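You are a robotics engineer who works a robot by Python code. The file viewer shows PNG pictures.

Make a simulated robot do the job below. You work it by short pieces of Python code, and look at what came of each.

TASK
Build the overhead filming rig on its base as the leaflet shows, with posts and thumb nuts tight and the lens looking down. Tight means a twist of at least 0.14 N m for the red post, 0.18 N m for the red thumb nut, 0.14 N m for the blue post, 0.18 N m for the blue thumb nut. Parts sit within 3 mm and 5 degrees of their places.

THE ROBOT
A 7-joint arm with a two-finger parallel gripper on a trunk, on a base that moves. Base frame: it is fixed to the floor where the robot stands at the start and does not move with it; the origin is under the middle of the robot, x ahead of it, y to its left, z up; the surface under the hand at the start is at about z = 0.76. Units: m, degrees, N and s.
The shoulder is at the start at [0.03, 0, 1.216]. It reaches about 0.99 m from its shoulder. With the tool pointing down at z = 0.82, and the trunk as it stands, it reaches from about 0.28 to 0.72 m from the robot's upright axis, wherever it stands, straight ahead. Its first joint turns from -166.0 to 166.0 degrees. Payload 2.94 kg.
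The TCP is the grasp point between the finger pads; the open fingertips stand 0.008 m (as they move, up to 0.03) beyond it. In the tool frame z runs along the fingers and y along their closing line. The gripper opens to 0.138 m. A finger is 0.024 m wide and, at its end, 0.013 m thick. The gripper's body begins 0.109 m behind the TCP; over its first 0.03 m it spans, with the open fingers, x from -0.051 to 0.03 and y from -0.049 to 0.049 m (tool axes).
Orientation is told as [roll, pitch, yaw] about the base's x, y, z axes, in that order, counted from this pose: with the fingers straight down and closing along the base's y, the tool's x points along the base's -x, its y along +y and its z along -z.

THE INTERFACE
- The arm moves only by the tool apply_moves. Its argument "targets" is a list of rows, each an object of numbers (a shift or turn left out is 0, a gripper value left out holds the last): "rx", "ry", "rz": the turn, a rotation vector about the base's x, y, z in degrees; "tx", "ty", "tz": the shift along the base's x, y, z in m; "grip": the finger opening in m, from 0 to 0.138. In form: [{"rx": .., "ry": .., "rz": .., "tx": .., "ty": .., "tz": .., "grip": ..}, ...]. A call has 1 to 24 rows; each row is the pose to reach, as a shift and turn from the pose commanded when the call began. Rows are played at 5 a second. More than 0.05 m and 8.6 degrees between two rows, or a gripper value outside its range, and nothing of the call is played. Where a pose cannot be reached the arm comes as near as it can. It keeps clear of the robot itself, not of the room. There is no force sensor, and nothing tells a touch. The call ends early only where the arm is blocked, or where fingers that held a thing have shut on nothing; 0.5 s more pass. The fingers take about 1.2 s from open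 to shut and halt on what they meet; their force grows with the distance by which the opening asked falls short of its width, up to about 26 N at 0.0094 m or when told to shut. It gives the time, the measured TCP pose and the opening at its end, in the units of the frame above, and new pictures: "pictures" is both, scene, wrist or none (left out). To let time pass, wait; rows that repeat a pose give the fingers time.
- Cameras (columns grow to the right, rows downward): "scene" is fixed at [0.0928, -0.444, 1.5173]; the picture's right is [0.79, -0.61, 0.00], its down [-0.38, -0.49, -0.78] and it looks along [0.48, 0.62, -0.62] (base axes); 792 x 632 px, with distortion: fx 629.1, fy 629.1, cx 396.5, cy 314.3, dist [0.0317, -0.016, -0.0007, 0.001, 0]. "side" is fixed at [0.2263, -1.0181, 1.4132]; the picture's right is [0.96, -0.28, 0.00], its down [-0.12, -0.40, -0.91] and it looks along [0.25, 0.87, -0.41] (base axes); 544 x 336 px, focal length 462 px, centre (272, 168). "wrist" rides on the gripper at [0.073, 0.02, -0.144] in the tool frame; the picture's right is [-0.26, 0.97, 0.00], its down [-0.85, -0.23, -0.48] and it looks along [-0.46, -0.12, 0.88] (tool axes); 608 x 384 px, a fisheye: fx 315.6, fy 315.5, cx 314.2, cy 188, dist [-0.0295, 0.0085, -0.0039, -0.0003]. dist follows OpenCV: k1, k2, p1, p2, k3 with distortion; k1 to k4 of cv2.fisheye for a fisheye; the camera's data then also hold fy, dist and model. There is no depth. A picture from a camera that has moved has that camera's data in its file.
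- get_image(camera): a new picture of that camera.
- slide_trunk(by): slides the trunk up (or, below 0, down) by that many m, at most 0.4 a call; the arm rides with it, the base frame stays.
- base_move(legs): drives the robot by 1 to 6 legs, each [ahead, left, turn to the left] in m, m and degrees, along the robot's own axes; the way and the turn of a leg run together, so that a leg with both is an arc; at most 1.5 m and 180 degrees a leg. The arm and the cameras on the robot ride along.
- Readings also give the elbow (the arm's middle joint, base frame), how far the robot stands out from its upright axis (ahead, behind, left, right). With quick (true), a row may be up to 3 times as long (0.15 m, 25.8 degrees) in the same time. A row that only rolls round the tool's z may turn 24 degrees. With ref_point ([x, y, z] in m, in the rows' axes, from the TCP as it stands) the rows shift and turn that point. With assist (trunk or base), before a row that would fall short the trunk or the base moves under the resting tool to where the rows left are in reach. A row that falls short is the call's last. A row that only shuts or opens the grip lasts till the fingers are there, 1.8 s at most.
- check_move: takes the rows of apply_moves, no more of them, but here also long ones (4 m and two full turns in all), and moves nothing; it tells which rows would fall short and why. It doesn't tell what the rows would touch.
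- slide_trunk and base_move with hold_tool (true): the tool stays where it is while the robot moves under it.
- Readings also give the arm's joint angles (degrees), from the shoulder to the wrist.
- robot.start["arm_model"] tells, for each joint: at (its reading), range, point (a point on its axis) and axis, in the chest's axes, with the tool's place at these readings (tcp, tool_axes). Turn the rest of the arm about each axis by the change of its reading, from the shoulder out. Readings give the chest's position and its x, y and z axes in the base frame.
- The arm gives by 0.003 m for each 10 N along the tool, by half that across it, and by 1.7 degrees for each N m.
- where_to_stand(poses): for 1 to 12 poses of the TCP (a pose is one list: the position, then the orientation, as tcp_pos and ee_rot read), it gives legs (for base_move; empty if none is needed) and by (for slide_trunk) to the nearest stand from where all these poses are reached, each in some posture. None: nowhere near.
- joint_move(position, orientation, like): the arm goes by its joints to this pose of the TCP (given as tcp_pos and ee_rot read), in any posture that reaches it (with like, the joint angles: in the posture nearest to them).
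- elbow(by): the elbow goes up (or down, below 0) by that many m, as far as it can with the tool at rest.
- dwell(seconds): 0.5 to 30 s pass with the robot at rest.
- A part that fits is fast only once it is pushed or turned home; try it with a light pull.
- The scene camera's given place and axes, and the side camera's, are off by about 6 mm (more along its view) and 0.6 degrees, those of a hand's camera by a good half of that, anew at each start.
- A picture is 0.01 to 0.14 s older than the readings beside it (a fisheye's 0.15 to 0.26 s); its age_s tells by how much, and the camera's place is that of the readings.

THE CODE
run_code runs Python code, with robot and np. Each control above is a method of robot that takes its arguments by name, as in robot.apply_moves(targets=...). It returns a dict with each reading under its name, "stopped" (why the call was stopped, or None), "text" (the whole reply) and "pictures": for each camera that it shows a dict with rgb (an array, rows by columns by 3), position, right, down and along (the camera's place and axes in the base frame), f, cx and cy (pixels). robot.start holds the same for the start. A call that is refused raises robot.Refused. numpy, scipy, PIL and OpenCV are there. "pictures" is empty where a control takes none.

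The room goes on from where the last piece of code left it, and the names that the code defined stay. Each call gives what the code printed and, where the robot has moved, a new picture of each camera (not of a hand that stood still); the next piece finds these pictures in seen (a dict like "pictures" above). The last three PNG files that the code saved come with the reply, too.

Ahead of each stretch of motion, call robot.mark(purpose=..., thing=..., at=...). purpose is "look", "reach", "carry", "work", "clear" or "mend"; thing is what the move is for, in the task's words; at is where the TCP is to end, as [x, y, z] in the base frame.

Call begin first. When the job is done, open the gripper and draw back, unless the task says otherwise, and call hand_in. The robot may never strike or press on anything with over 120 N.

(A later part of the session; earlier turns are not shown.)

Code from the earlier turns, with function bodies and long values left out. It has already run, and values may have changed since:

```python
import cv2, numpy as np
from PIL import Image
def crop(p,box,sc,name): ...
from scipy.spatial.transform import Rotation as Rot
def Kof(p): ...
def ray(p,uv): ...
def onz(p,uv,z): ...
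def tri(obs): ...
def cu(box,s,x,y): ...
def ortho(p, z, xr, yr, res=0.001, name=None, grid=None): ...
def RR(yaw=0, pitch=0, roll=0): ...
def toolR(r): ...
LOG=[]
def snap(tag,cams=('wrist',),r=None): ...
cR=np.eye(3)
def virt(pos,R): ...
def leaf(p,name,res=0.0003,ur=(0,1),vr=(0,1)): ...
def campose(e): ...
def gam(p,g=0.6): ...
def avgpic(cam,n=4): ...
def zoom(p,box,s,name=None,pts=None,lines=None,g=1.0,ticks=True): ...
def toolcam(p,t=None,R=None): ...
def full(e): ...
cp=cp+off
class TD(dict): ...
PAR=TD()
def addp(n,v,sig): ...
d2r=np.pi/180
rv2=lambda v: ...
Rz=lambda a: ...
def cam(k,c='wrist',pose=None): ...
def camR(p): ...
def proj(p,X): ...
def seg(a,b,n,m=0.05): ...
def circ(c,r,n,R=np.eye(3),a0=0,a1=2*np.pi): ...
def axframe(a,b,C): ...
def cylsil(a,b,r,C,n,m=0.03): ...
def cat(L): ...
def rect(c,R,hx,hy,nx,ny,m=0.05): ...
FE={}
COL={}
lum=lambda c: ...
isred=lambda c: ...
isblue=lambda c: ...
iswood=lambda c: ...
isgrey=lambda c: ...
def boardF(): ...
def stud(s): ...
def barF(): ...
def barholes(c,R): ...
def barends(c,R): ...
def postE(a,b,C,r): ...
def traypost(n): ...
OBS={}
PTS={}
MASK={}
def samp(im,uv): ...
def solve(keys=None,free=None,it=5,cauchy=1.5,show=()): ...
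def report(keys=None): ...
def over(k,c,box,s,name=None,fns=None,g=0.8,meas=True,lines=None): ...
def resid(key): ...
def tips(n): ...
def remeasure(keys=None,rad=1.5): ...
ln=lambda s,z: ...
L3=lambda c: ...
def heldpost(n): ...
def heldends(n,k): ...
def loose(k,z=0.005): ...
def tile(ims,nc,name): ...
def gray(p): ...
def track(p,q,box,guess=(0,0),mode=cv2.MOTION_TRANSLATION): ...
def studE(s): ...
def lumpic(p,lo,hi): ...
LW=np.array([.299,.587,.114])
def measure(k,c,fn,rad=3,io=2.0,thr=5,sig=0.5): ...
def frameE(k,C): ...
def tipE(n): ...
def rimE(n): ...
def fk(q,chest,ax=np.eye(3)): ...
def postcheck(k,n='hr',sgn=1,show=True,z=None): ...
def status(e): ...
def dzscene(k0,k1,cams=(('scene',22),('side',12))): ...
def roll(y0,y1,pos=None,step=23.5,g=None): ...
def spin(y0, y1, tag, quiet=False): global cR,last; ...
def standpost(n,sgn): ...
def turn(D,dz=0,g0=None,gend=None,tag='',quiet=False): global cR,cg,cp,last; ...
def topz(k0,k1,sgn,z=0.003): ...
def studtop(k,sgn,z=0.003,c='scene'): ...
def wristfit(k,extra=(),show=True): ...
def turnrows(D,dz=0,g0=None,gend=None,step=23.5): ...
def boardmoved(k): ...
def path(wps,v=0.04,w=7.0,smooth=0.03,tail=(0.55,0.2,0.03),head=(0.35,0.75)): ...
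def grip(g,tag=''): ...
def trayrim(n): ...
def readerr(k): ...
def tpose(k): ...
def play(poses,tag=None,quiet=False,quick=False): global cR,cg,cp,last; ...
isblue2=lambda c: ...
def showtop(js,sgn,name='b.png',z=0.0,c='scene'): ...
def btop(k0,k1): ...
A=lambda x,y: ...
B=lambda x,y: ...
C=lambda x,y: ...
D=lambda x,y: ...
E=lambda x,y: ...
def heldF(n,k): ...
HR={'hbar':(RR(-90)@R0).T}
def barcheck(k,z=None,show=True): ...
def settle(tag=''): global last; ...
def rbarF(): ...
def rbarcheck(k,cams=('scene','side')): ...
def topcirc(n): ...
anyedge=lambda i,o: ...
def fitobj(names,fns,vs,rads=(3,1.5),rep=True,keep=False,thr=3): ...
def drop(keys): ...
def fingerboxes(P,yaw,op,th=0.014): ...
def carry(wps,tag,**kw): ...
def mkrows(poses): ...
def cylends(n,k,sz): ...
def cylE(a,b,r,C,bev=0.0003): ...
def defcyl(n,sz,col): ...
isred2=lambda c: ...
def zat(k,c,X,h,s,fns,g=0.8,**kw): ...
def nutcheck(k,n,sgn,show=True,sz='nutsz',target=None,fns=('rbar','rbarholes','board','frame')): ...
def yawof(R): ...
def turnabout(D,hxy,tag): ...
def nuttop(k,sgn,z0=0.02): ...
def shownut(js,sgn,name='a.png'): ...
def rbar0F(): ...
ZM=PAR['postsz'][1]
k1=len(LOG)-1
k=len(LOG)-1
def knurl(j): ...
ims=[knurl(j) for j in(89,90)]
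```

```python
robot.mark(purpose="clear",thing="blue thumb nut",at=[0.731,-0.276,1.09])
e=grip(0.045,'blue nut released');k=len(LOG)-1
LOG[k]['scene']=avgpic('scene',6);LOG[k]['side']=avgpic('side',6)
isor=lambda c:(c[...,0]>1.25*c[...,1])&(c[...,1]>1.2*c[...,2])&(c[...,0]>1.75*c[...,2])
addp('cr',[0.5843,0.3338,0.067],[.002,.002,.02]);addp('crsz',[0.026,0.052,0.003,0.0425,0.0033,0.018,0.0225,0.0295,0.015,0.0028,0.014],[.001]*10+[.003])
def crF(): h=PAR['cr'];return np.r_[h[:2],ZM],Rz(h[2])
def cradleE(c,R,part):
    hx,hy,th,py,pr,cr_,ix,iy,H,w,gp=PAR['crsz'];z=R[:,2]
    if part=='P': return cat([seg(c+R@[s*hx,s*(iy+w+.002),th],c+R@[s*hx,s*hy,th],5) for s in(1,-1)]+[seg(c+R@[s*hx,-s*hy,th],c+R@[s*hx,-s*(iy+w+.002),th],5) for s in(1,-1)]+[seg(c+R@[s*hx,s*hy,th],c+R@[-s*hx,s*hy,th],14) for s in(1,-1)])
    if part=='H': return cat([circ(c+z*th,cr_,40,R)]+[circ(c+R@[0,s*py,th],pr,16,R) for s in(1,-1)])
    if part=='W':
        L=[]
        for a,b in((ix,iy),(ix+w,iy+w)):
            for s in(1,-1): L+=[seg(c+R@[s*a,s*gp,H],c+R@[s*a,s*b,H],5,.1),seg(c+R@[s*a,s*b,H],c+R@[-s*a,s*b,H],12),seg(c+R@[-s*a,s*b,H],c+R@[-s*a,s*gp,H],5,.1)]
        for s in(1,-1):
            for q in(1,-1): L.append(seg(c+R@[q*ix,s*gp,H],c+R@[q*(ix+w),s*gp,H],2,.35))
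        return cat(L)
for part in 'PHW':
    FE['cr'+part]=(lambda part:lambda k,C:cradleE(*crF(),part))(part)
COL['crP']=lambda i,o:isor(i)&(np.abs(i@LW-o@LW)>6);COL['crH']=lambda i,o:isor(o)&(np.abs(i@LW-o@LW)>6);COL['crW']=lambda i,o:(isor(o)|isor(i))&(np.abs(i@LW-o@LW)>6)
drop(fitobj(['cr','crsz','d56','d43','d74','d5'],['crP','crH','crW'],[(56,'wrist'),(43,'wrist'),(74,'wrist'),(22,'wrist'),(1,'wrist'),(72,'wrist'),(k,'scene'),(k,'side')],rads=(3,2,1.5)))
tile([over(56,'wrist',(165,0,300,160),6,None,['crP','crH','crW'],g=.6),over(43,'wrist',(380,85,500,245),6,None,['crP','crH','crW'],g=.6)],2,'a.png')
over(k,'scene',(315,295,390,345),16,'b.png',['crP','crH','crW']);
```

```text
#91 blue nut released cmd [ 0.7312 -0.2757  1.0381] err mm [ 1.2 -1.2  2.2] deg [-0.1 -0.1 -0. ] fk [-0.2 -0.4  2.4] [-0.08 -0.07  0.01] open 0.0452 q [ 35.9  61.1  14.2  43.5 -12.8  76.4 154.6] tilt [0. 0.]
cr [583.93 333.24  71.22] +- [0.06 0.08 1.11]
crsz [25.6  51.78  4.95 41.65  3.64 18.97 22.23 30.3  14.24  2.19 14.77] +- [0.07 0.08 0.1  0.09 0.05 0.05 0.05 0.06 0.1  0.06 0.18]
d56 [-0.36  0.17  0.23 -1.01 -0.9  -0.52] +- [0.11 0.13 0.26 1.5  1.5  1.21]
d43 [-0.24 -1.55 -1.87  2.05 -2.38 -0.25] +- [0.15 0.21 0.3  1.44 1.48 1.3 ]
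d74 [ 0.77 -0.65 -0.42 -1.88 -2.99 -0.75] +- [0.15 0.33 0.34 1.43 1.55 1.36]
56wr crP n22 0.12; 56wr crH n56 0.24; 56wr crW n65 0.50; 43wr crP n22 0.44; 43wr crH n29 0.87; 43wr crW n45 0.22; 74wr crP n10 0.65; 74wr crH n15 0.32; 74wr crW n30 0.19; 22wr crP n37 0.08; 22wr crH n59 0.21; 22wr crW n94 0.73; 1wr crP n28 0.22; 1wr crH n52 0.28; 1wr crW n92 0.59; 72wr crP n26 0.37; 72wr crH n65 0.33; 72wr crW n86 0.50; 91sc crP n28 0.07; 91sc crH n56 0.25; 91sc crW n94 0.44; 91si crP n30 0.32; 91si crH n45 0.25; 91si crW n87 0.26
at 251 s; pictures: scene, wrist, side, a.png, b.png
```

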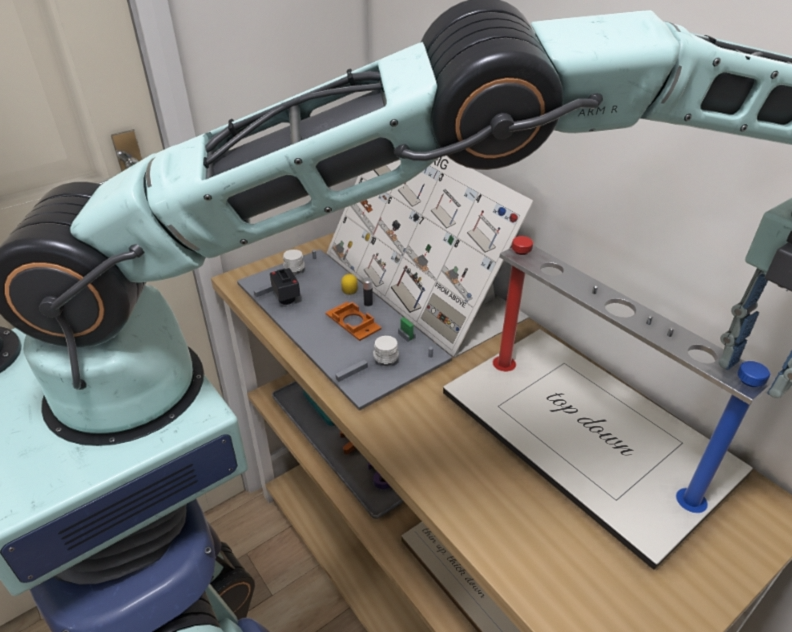

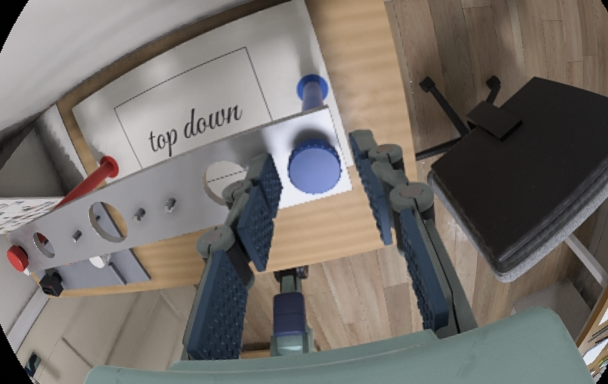

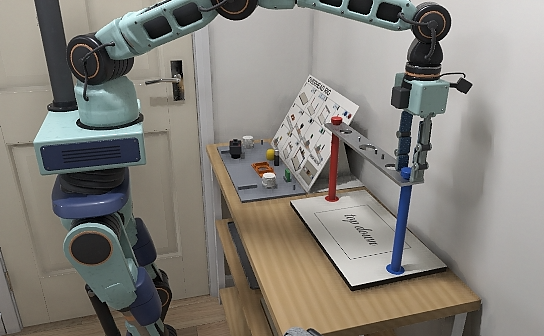

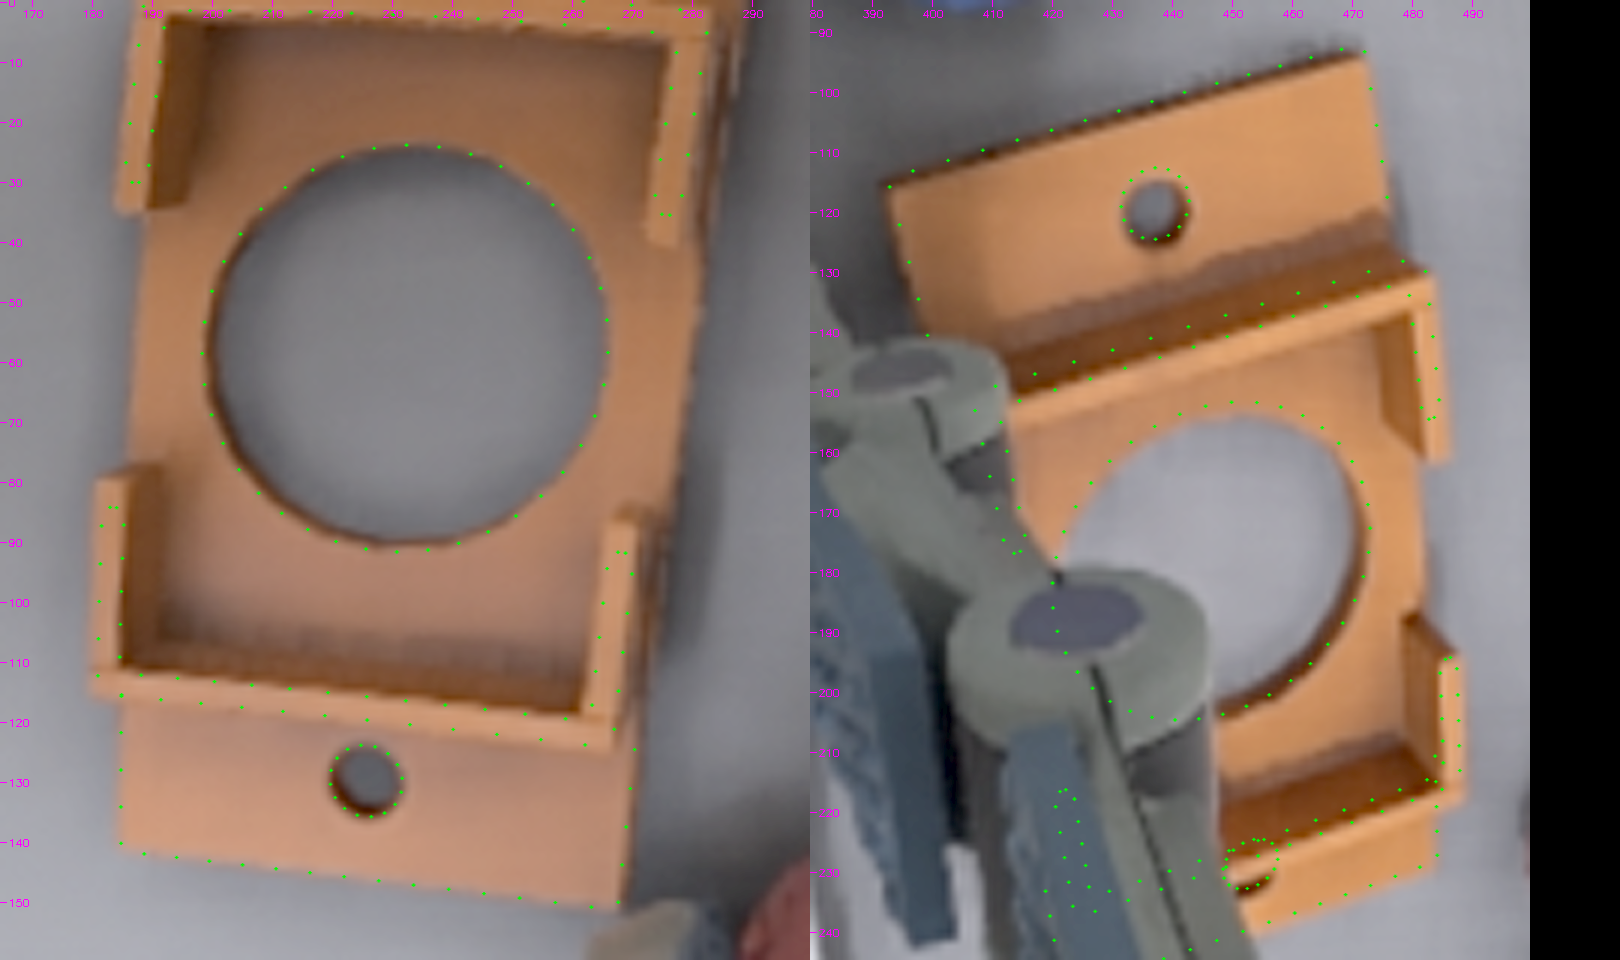

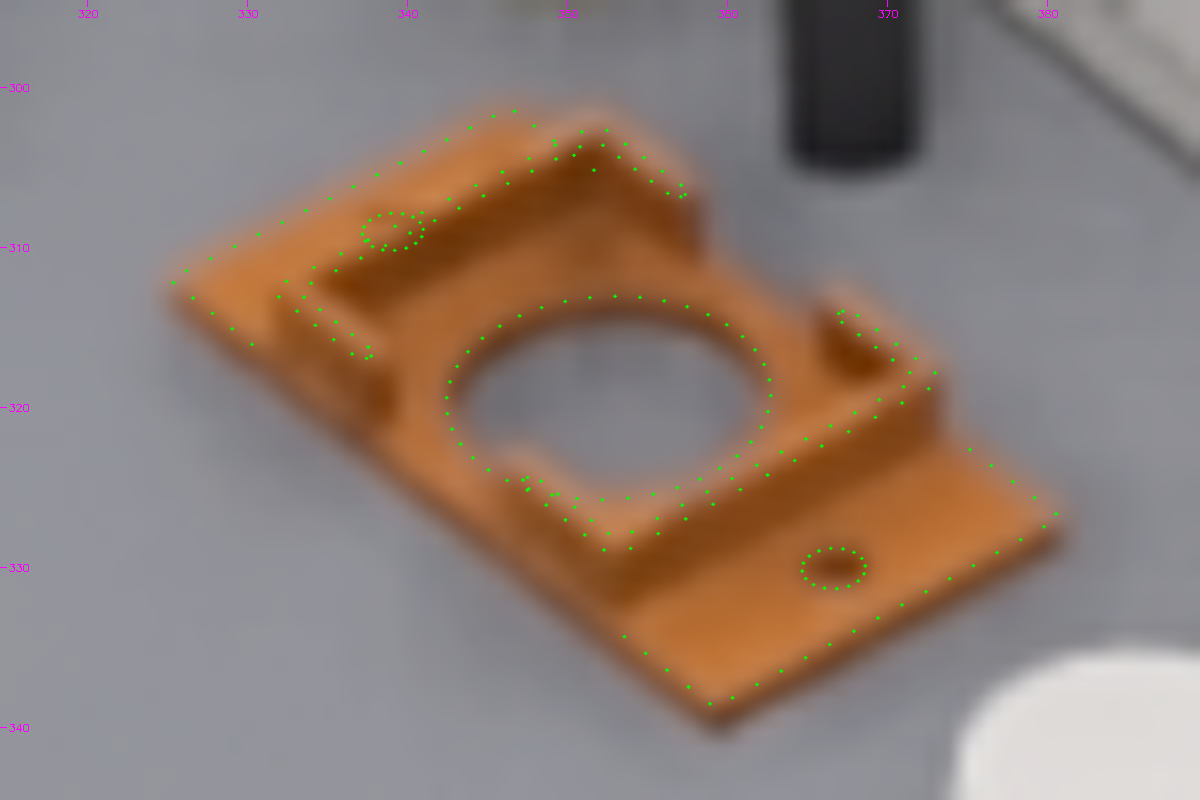

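```python
A=lambda x,y:cu((165,0),6,x,y);B=lambda x,y:cu((380,85),6,x-810,y);C=lambda x,y:cu((315,295),16,x,y)
def wallpts(spec):
    def f(k):
        c,R=crF();hx,hy,th,py,pr,cr_,ix,iy,H,w,gp=PAR['crsz'];v=dict(i=(ix,iy),o=(ix+w,iy+w),gi=(ix,gp),go=(ix+w,gp))
        return np.array([c+R@[sx*v[t][0],sy*v[t][1],H] for t,sx,sy in spec])
    return f
PTS[(56,'wrist','wall')]=(wallpts([('o',-1,-1),('i',-1,-1),('o',1,-1),('i',1,-1),('go',-1,-1),('gi',-1,-1),('gi',1,-1),('go',1,-1),('go',-1,1),('gi',-1,1),('gi',1,1),('go',1,1),('i',-1,1),('i',1,1)]),
  np.array([A(*p) for p in[(89,695),(120,667),(615,747),(583,716),(96,480),(130,480),(606,521),(637,523),(114,212),(146,213),(645,245),(677,246),(167,13),(672,38)]]),0.3)
PTS[(43,'wrist','wall')]=(wallpts([('o',1,1),('i',1,1),('go',1,1),('gi',1,1),('o',1,-1),('i',1,-1)]),np.array([B(*p) for p in[(1435,276),(1413,311),(1450,461),(1425,466),(1466,803),(1440,790)]]),0.3)
PTS[(91,'scene','wall')]=(wallpts([('i',1,1),('o',-1,-1),('o',1,-1)]),np.array([C(*p) for p in[(602,133),(616,545),(945,368)]]),0.3)
addp('crsz',[0.026,0.052,0.004,0.042,0.0035,0.019,0.022,0.030,0.016,0.003,0.012],[.001]*11);addp('d43',np.zeros(6),[.001,.001,.002]+[.2*d2r]*3)
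vs=[(56,'wrist'),(43,'wrist'),(74,'wrist'),(22,'wrist'),(72,'wrist'),(91,'scene'),(91,'side')]
keys=[(k,c,f) for k,c in vs for f in('crP','crH')]+[(56,'wrist','crW'),(43,'wrist','crW')];pk=[q for q in PTS if q[2]=='wall']
solve(pk,['d56','d43'])
for rad in(2,1.2):
    for q in keys: measure(*q,rad,io=1.5)
    solve(keys+pk,['cr','crsz','d56','d43','d74'],show=['cr','crsz','d56','d43'] if rad<2 else ())
report(keys+pk);drop(keys)
for q in pk: PTS.pop(q)
addp('pinsz',[0.003,0.0105,0.042,0.072],[.001,.002,.001,.001])
def pinE(F):
    def f(k,C):
        c,R=F(k);r,h,y1,y2=PAR['pinsz'];L=[]
        for y in(y1,-y1,-y2):
            a=c+R[:,1]*y;b=a+R[:,2]*h;G,d=axframe(a,b,C);L+=[cylsil(a,b,r,C,5,.15),circ(a,r,8,G,-1.3,1.3),circ(b-R[:,2]*0.0003,r-0.0003,8,G,1.8,4.5)]
        return cat(L)
    return f
FE['rpins']=pinE(lambda k:rbarF());FE['hpins']=pinE(lambda k:heldF('hbar46',k));FE['r0pins']=pinE(lambda k:rbar0F())
addp('hbar46',[-0.00081,0.00005,0.0131+0.0005,0.004,-0.0017,0.0047],[.002,.001,.002,.01,.03,.01])
FE['hbar46']=lambda k,C:rect(*heldF('hbar46',k),*PAR['barsz'][:2],8,60);FE['hbar46holes']=lambda k,C:barholes(*heldF('hbar46',k));FE['hbar46ends']=lambda k,C:barends(*heldF('hbar46',k))
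for q in [q for q in OBS if q[2][:4]=='hbar' and '46' not in q[2]]:
    n=q[2].replace('hbar','hbar46');COL[n]=COL[q[2]];OBS[(q[0],q[1],n)]=OBS.pop(q)
solve([q for q in OBS if q[0]==46],['hbar46'])
for n in('rpins','hpins','r0pins'): COL[n]=lambda i,o:isgrey(o)&(o@LW>i@LW+8)
drop(fitobj(['pinsz'],['rpins'],[(72,'wrist'),(91,'wrist'),(91,'scene')],rads=(2,1.2))+fitobj(['pinsz'],['hpins'],[(46,'wrist')],rads=(2,1.2)))
tile([over(46,'wrist',(318,225,358,290),10,None,['hpins']),over(72,'wrist',(492,150,608,195),6,None,['rpins']),over(91,'scene',(640,310,685,345),14,None,['rpins']),over(91,'wrist',(125,190,185,230),11,None,['rpins'])],2,'a.png')
```

```text
cr [584.12 333.22  70.11] +- [0.08 0.12 1.26]
crsz [25.61 51.75  5.32 41.87  3.64 18.89 21.75 29.61 16.14  2.83 12.  ] +- [0.07 0.09 0.13 0.09 0.05 0.05 0.05 0.06 0.16 0.04 0.05]
d56 [-0.35 -0.03  0.49  0.14 -1.64 -0.51] +- [0.12 0.15 0.29 1.45 1.47 1.21]
d43 [ 0.41 -0.58 -1.75 -1.3   2.59  2.67] +- [0.2  0.28 0.51 2.51 2.88 1.76]
56wr crP n20 0.15; 56wr crH n52 0.12; 43wr crP n26 0.12; 43wr crH n41 0.14; 74wr crP n10 0.09; 74wr crH n15 0.12; 22wr crP n35 0.14; 22wr crH n61 0.22; 72wr crP n24 0.23; 72wr crH n66 0.30; 91sc crP n23 0.12; 91sc crH n58 0.14; 91si crP n25 0.23; 91si crH n31 0.20; 56wr crW n76 0.19; 43wr crW n64 0.08; 56wr wall n28 0.21; 43wr wall n12 0.26; 91sc wall n6 0.17
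Traceback (most recent call last):
  File "code12", line 115, in solve
    PAR.used=set();resid(key);dep[key]=[n for n in PAR.used if free is None or n in free];PAR.used=None
                   ~~~~~^^^^^
  File "code13", line 6, in resid
    idx,m,n,sig=OBS[key];X,_=FE[fn](k,p['position']);b='b_'+c+fn
                             ~~~~~~^^^^^^^^^^^^^^^^^
  File "code73", line 31, in <lambda>
    FE['hbar46']=lambda k,C:rect(*heldF('hbar46',k),*PAR['barsz'][:2],8,60);FE['hbar46holes']=lambda k,C:barholes(*heldF('hbar46',k));FE['hbar46ends']=lambda k,C:barends(*heldF('hbar46',k))
                                  ~~~~~^^^^^^^^^^^^
  File "code46", line 9, in heldF
    P,Rt=tpose(k);h=PAR[n];return P+Rt@h[:3],Rt@rv2(h[3:])@HR[n]
                                                           ~~^^^
KeyError: 'hbar46'
at 251 s; pictures: none, as the robot has not moved
```

```python
PAR.used=None;HR['hbar46']=HR['hbar']
solve([q for q in OBS if q[0]==46],['hbar46'],show=['hbar46'])
for n in('rpins','hpins','r0pins'): COL[n]=lambda i,o:isgrey(o)&(o@LW>i@LW+8)
keys=fitobj(['d91','rbar'],['rbar','rbarholes'],[(91,'wrist'),(91,'scene'),(91,'side')])
keys+=fitobj(['d91'],['board','frame'],[(91,'wrist')]);solve(keys,['d91','rbar'],show=['d91','rbar']);report(keys)
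drop(fitobj(['pinsz'],['rpins'],[(72,'wrist'),(91,'wrist'),(91,'scene')],rads=(2,1.2))+fitobj(['pinsz'],['hpins'],[(46,'wrist')],rads=(2,1.2)))
tile([over(46,'wrist',(318,225,358,290),10,None,['hpins']),over(72,'wrist',(492,150,608,195),6,None,['rpins']),over(91,'scene',(640,310,685,345),14,None,['rpins']),over(91,'wrist',(125,190,185,230),11,None,['rpins'])],2,'a.png')
```

```text
hbar46 [-0.68  0.07 13.32 -2.18 -1.66  4.69] +- [0.06 0.03 0.05 2.23 0.48 0.46]
d91 [ 0.73 -0.41  2.13 -2.47 -1.45 -0.26] +- [0.27 0.19 0.27 0.97 1.48 0.97]
rbar [ 0.02 -0.21 -0.16 -0.62 -0.15  2.35] +- [0.21 0.17 0.17 0.61 1.45 0.88]
91wr rbar n101 0.17; 91wr rbarholes n79 0.22; 91sc rbar n119 0.07; 91sc rbarholes n69 0.16; 91si rbar n113 0.10; 91si rbarholes n76 0.18
d91 [ 0.37 -0.51  1.89 -1.06 -1.58  0.51] +- [0.33 0.27 0.32 0.96 1.17 0.76]
91wr board n70 0.08; 91wr frame n79 0.07
d91 [ 0.69 -0.42  2.02 -1.49 -0.36  0.3 ] +- [0.22 0.15 0.17 0.54 0.73 0.66]
rbar [-0.14 -0.24 -0.04 -0.21 -0.04  3.05] +- [0.15 0.13 0.12 0.51 1.44 0.65]
91wr rbar n101 0.18; 91wr rbarholes n79 0.21; 91sc rbar n119 0.07; 91sc rbarholes n69 0.16; 91si rbar n113 0.10; 91si rbarholes n76 0.16; 91wr board n70 0.10; 91wr frame n79 0.05
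pinsz [ 2.75 10.77 41.93 71.97] +- [0.04 0.2  0.09 0.12]
72wr rpins n57 0.40; 91wr rpins n54 0.24; 91sc rpins n61 0.26
pinsz [ 2.93 11.98 42.11 72.09] +- [0.05 0.19 0.07 0.18]
46wr hpins n63 0.21
at 251 s; pictures: a.png
```

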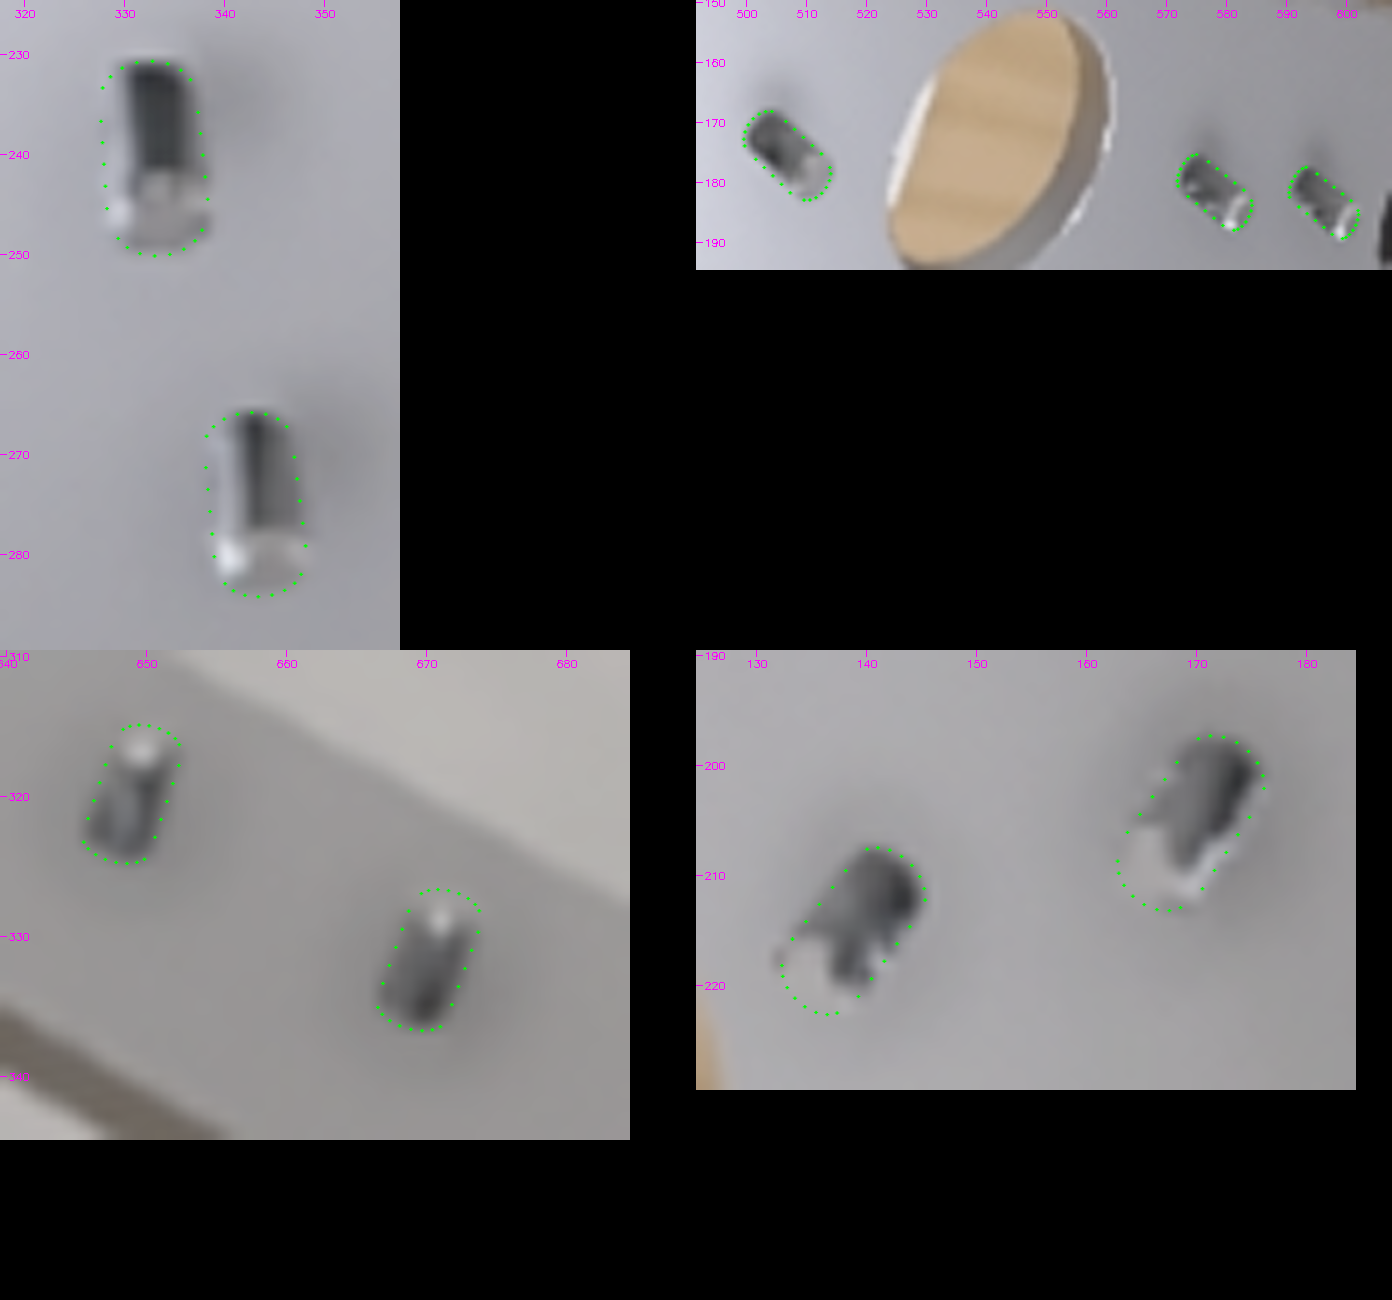

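```python
c,Rc=crF();yc=-90+PAR['cr'][2]/d2r;g=np.r_[(c-Rc[:,1]*0.0015)[:2],0.8003]
robot.mark(purpose="reach",thing="camera cradle",at=g.round(3).tolist())
e=carry([(cp+[0,0,0.05],RR(-178),0.05,0.035),((0.60,0.0,1.05),RR(-135),0.06),(np.r_[g[:2]+[-0.003,-0.004],0.905],RR(yc)),(g,RR(yc),None,0.028)],'at cradle',v=0.048,w=8,smooth=0.018)
k=settle('at cradle')
addp('cr',PAR['cr'].copy(),[.002,.002,.02])
drop(fitobj(['d%d'%k],['crP','crH','crW'],[(k,'wrist')],rads=(2.5,1.2)))
tc=cam(k,pose=(np.zeros(3),np.eye(3)))
def tipline(s,op,z): return proj(tc,[(0.012,s*(op/2+.0015),z-0.02),(0.012,s*op/2,z),(-0.012,s*op/2,z),(-0.012,s*(op/2+.0015),z-0.02)])
over(k,'wrist',(215,50,435,280),5,'a.png',['crP','crH','crW'],g=.6,lines=[tipline(s,0.0605,0.028) for s in(1,-1)]);
P,Rt=tpose(k);print(P,Rt.T@(crF()[0]-P))
```

```text
rows 23
#92 at cradle cmd [0.5842 0.3317 0.8003] err mm [ 0.4 -0.1 -1.8] deg [ 0.1   0.01 -0.12] fk [-0.6  1.   0.1] [ 0.09 -0.   -0.09] open 0.0602 q [-12.   62.6  25.4  95.4 -44.8  32.6 150.3] tilt [0.0001 0.0001]
#93 at cradle cmd [0.5842 0.3317 0.8003] err mm [ 0.5 -0.1 -1.5] deg [ 0.1   0.01 -0.12] fk [-0.2  0.1 -0. ] [ 0.   -0.03 -0.13] open 0.0602 q [-12.   62.6  25.3  95.4 -44.8  32.6 150.3] tilt [0. 0.]
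d93 [ 0.11  0.28 -0.77  1.26 -0.17 -1.71] +- [0.05 0.06 0.14 1.39 1.49 0.89]
93wr crP n29 0.24; 93wr crH n63 0.18; 93wr crW n87 0.23
[0.5843 0.332  0.7995] [ 0.0012 -0.0001  0.0306]
at 257 s; pictures: scene, wrist, side, a.png
```

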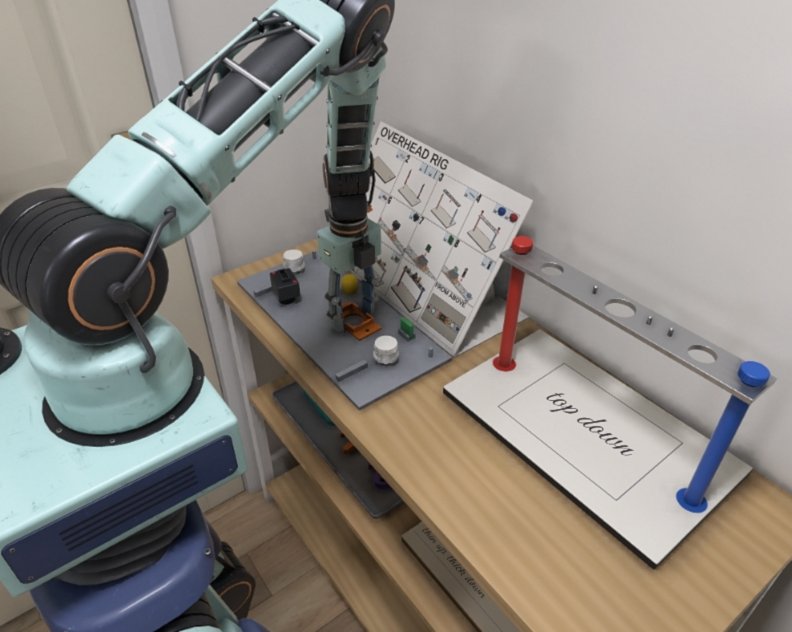

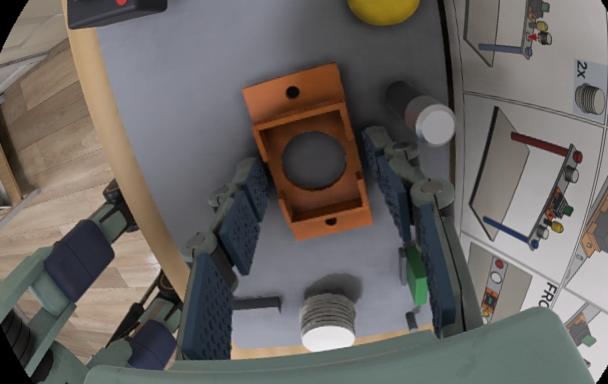

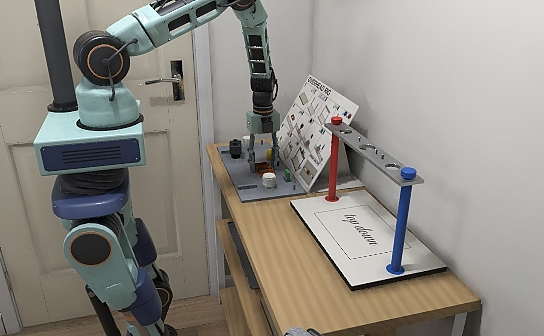

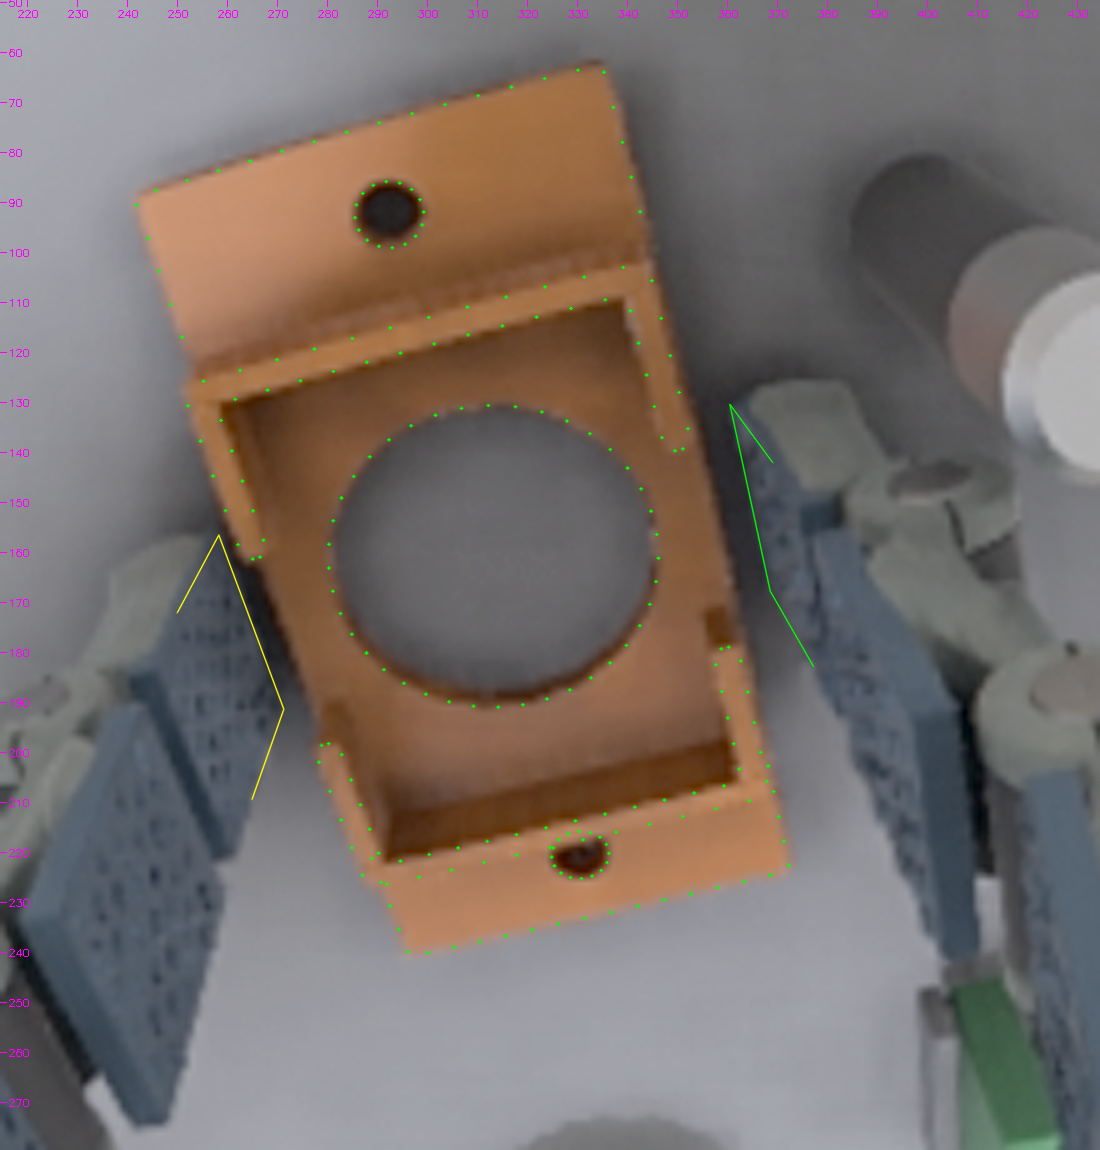

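```python
play([(cp-[0,0,0.0006],cR,0.055)],quiet=True);LOG.pop()
e=grip(0.0,'cradle gripped');assert 0.046<e['opening']<0.054
c,Rb=rbarF();yr=-90+yawof(Rb);t=c-Rb[:,1]*0.0012+[0,0,0.030+0.012+0.005]
robot.mark(purpose="carry",thing="camera cradle",at=t.round(3).tolist())
e=carry([(cp+[0,0,0.08],cR,None,0.03),((0.60,0.15,1.06),RR(yr)),(np.r_[t[:2],1.105],RR(yr)),(t,RR(yr),None,0.02)],'cradle over pins',v=0.045,smooth=0.025)
k=settle('cradle hover')
HR['hcr']=HR['hbar'];addp('hcr',[0.0012,0,0.030,0,0,0],[.002,.001,.001,.02,.03,.02])
for part in 'PHW':
    FE['hcr'+part]=(lambda part:lambda k,C:cradleE(*heldF('hcr',k),part))(part);COL['hcr'+part]=COL['cr'+part]
def inpoly(u,poly,m=0): return np.array([cv2.pointPolygonTest(np.array(poly,np.float32),(float(a),float(b)),True)>-m for a,b in u])
def handmask(k,extra=()):
    # picture regions hidden by the fingers (and by a held thing's corner points, in the tool frame)
    tc=cam(k,pose=(np.zeros(3),np.eye(3)));op=LOG[k]['opening']/2;polys=[]
    for s in(1,-1):
        for (z0,y0,t0),(z1,y1,t1) in(((0.031,op,0.015),(0.0,op,0.026)),((0.0,op,0.026),(-0.05,op+0.002,0.03)),((-0.04,op+0.002,0.03),(-0.11,0.02,0.03))):
            polys.append(cv2.convexHull(proj(tc,[(x,s*(y+d),z) for x in(-.014,.016) for z,y,t_ in((z0,y0,t0),(z1,y1,t1)) for d in(0,t_)]).astype(np.float32))[:,0])
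    for X in extra: polys.append(cv2.convexHull(proj(tc,X).astype(np.float32))[:,0])
    return lambda u,i:~np.any([inpoly(u,p,2.5) for p in polys],0)
def boxpts(c,h): return [np.array(c)+np.array([a,b,d])*h for a in np.linspace(-1,1,5) for b in np.linspace(-1,1,5) for d in(-1,1)]
def partcheck(k,n,parts,hid,seat,z=None,show=True,fixed=('scene',),zoomh=(110,55,35),bg=('rbar','rbarholes','board','frame'),sig=None):
    if z is not None: addp('d%d'%k,readerr(k),[.0007,.0007,z]+[.15*d2r]*3)
    if sig is not None: addp(n,PAR[n].copy(),sig)
    m=handmask(k,hid)
    for f in bg: MASK[(k,'wrist',f)]=m
    keys=[(k,c_,f) for c_ in('wrist',)+tuple(fixed) for f in parts]+[(k,'wrist',f) for f in bg]
    for rad in(3,2,1.2):
        for q in keys: measure(*q,rad,thr=3,io=1.5 if q[2] in parts else 2.0)
        solve(keys,[n,'d%d'%k],cauchy=max(rad,1.5),show=[n,'d%d'%k] if rad<2 else ())
    report(keys);c,R=heldF(n,k);cs,Rs=seat
    o=c-cs;rv=Rot.from_matrix(R@Rs.T).as_rotvec(degrees=True);print('part - seat mm',(o*1e3).round(2),'deg',rv.round(2))
    if show:
        over(k,'wrist',(130,0,500,340),3.4,'b.png',g=.7);tile([zat(k,'scene',c,zoomh[1],int(380/zoomh[1]),parts),zat(k,'side',c,zoomh[2],int(380/zoomh[2]),parts)],2,'a.png')
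    drop(keys);return o,rv
CRH=[boxpts((0.001,0,0.027),(0.053,0.027,0.004)),boxpts((0.001,0,0.02),(0.034,0.026,0.007))]
o,rv=partcheck(k,'hcr',['hcrP','hcrH','hcrW'],CRH,rbarF())
```

```text
#94 cradle gripped cmd [0.5842 0.3317 0.7997] err mm [ 0.5 -0.2 -0.8] deg [ 0.11 -0.09 -0.12] fk [-0.2  0.1  0.6] [ 0.   -0.03 -0.13] open 0.0522 q [-12.   62.6  25.3  95.4 -44.8  32.6 150.3] tilt [0. 0.]
rows 21
#95 cradle over pins cmd [ 0.7263 -0.1021  1.0514] err mm [ 1.  -0.4 -0.8] deg [ 0.  -0.1 -0. ] fk [0.6 0.5 0.8] [ 0.06 -0.22  0.01] open 0.0522 q [ 38.1  49.6  38.2  72.5 -30.5  67.7  89.8] tilt [0.0001 0.    ]
#96 cradle hover cmd [ 0.7263 -0.1021  1.0514] err mm [1.3 0.1 1.7] deg [ 0.01 -0.2  -0.  ] fk [0.7 0.1 1.4] [ 0.04 -0.22 -0.04] open 0.0522 q [ 38.1  49.6  38.2  72.4 -30.5  67.8  89.8] tilt [0. 0.]
hcr [ 1.4   0.16 30.71 -5.52  0.47 -0.96] +- [0.07 0.05 0.14 3.44 1.84 1.06]
d96 [ 0.66 -0.45 -0.31  0.99 -4.04  1.27] +- [0.07 0.12 0.14 0.95 0.41 0.53]
96wr hcrP n36 0.49; 96wr hcrH n62 0.22; 96wr hcrW n83 0.26; 96sc hcrP n40 0.09; 96sc hcrH n41 0.15; 96sc hcrW n52 0.22; 96wr rbar n38 0.23; 96wr rbarholes n30 0.27; 96wr board n45 0.12; 96wr frame n27 0.15
part - seat mm [ 0.94 -0.22 15.99] deg [ 0.1  -0.54  0.13]
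at 264 s; pictures: scene, wrist, side, b.png, a.png
```

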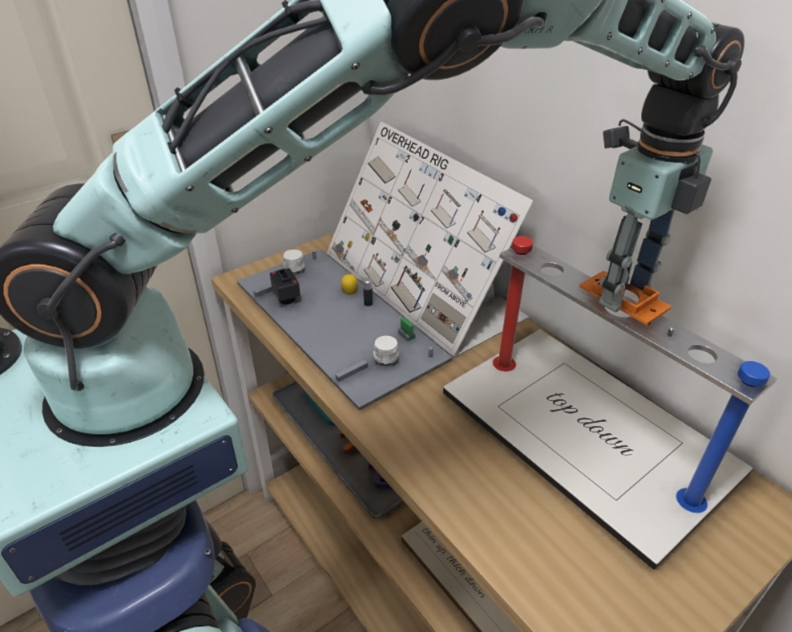

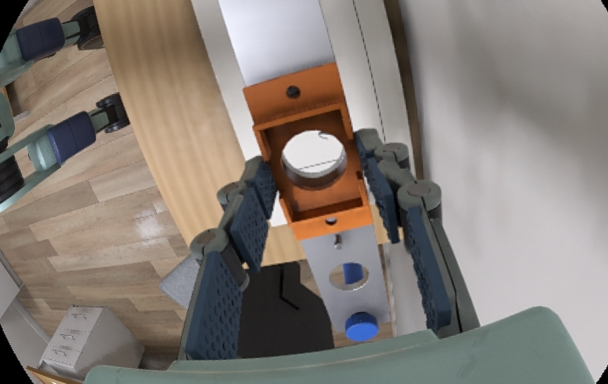

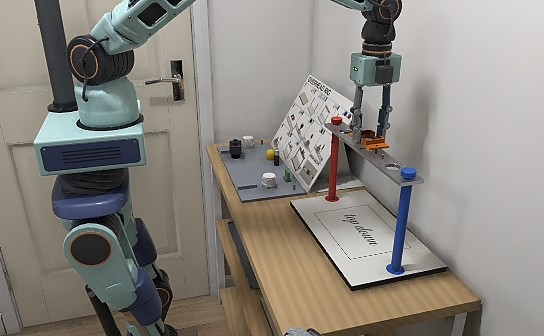

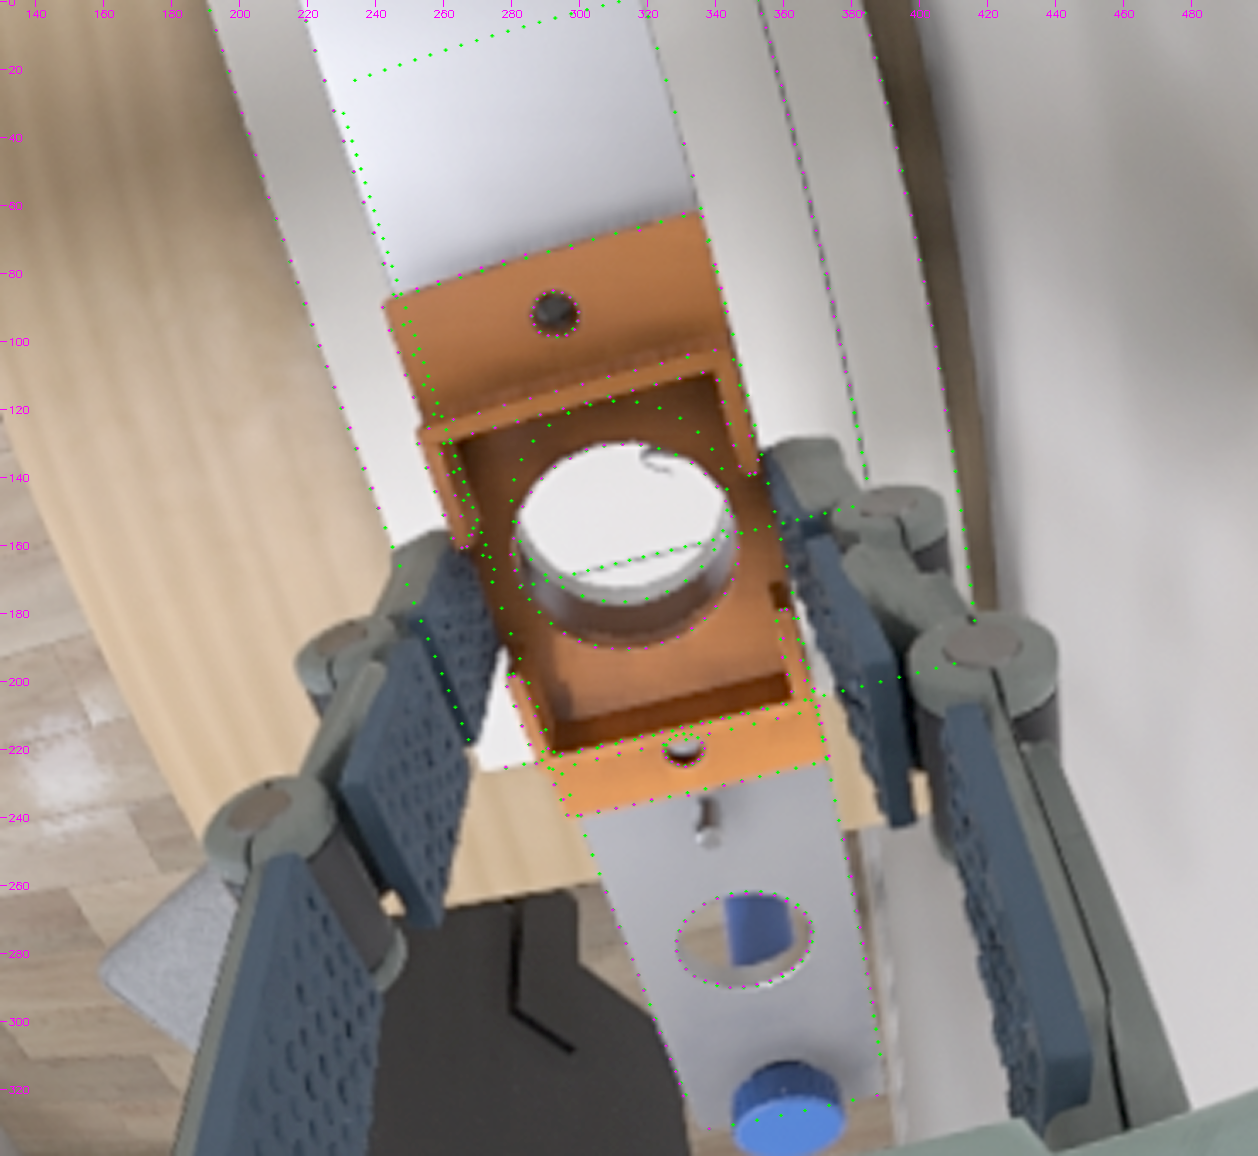

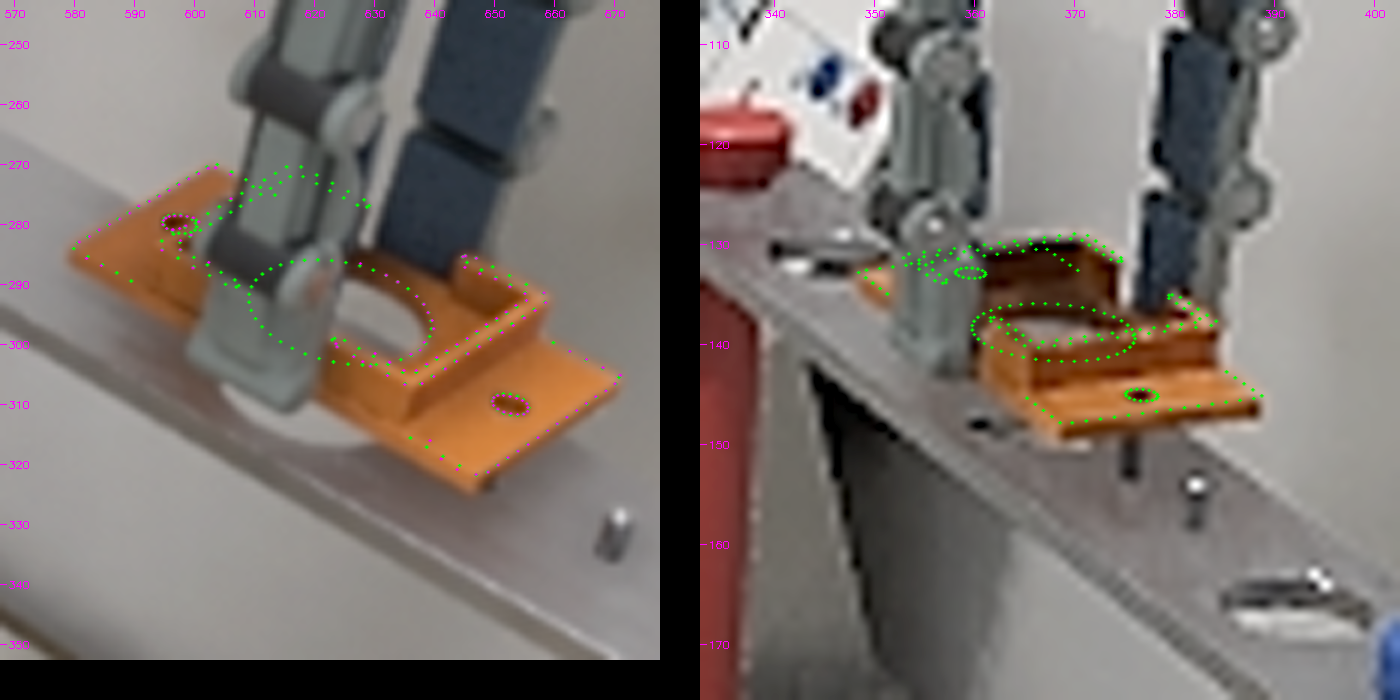

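```python
t=cp+[-0.0009,0.0002,0];R_=RR(-0.1)@cR
e=full(play([(t-[0,0,h],R_,None) for h in(0.0005,0.0025,0.005,0.0075,0.009,0.009,0.009)],'cradle on pins'));k=len(LOG)-1
o,rv=partcheck(k,'hcr',['hcrP','hcrH','hcrW'],CRH,rbarF(),z=0.003,show=False)
if o[2]<0.009:
    robot.mark(purpose="work",thing="camera cradle",at=(t-[0,0,0.02]).round(3).tolist())
    e=full(play([(t-[0,0,h],R_,None) for h in(0.012,0.015,0.018,0.0195,0.0195,0.0195)],'cradle pressed'));k=len(LOG)-1
o,rv=partcheck(k,'hcr',['hcrP','hcrH','hcrW'],CRH,rbarF(),z=0.003)
```

```text
#97 cradle on pins cmd [ 0.7254 -0.1019  1.0424] err mm [ 0.3 -0.   1.5] deg [ 0.  -0.1  0.1] fk [0.3 0.7 1.2] [ 0.03 -0.13  0.16] open 0.0522 q [ 38.   50.   37.8  73.2 -30.7  66.7  90. ] tilt [0. 0.]
hcr [ 1.36  0.07 30.72 -1.5  -2.28 -1.33] +- [0.08 0.05 0.15 3.38 2.   1.06]
d97 [ 0.61  0.15 -0.24  0.43 -4.27  3.76] +- [0.07 0.12 0.15 1.17 0.43 0.55]
97wr hcrP n29 0.37; 97wr hcrH n61 0.26; 97wr hcrW n91 0.28; 97sc hcrP n41 0.19; 97sc hcrH n38 0.37; 97sc hcrW n56 0.24; 97wr rbar n40 0.19; 97wr rbarholes n30 0.33; 97wr board n43 0.14; 97wr frame n26 0.13
part - seat mm [-0.09  0.53  7.04] deg [-0.09 -0.33  0.19]
#98 cradle pressed cmd [ 0.7254 -0.1019  1.0319] err mm [-0.3  0.4  3.5] deg [ 0.1 -0.1  0.1] fk [ 0.8 -0.3  5. ] [ 0.05 -0.21  0.13] open 0.0522 q [ 37.9  50.5  37.4  73.4 -30.8  65.9  90. ] tilt [-0.0006  0.0002]
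hcr [ 1.62  0.15 30.37 -3.29  3.49 -1.55] +- [0.07 0.05 0.15 3.52 1.96 1.11]
d98 [ 0.02 -0.93  3.16  0.41 -3.39  3.92] +- [0.07 0.12 0.14 1.2  0.43 0.57]
98wr hcrP n39 0.39; 98wr hcrH n54 0.21; 98wr hcrW n91 0.29; 98sc hcrP n38 0.13; 98sc hcrH n35 0.12; 98sc hcrW n51 0.23; 98wr rbar n38 0.14; 98wr rbarholes n30 0.31; 98wr board n43 0.16; 98wr frame n26 0.16
part - seat mm [-0.65 -0.3   0.29] deg [ 0.24 -0.37  0.21]
at 267 s; pictures: scene, wrist, side, b.png, a.png
```

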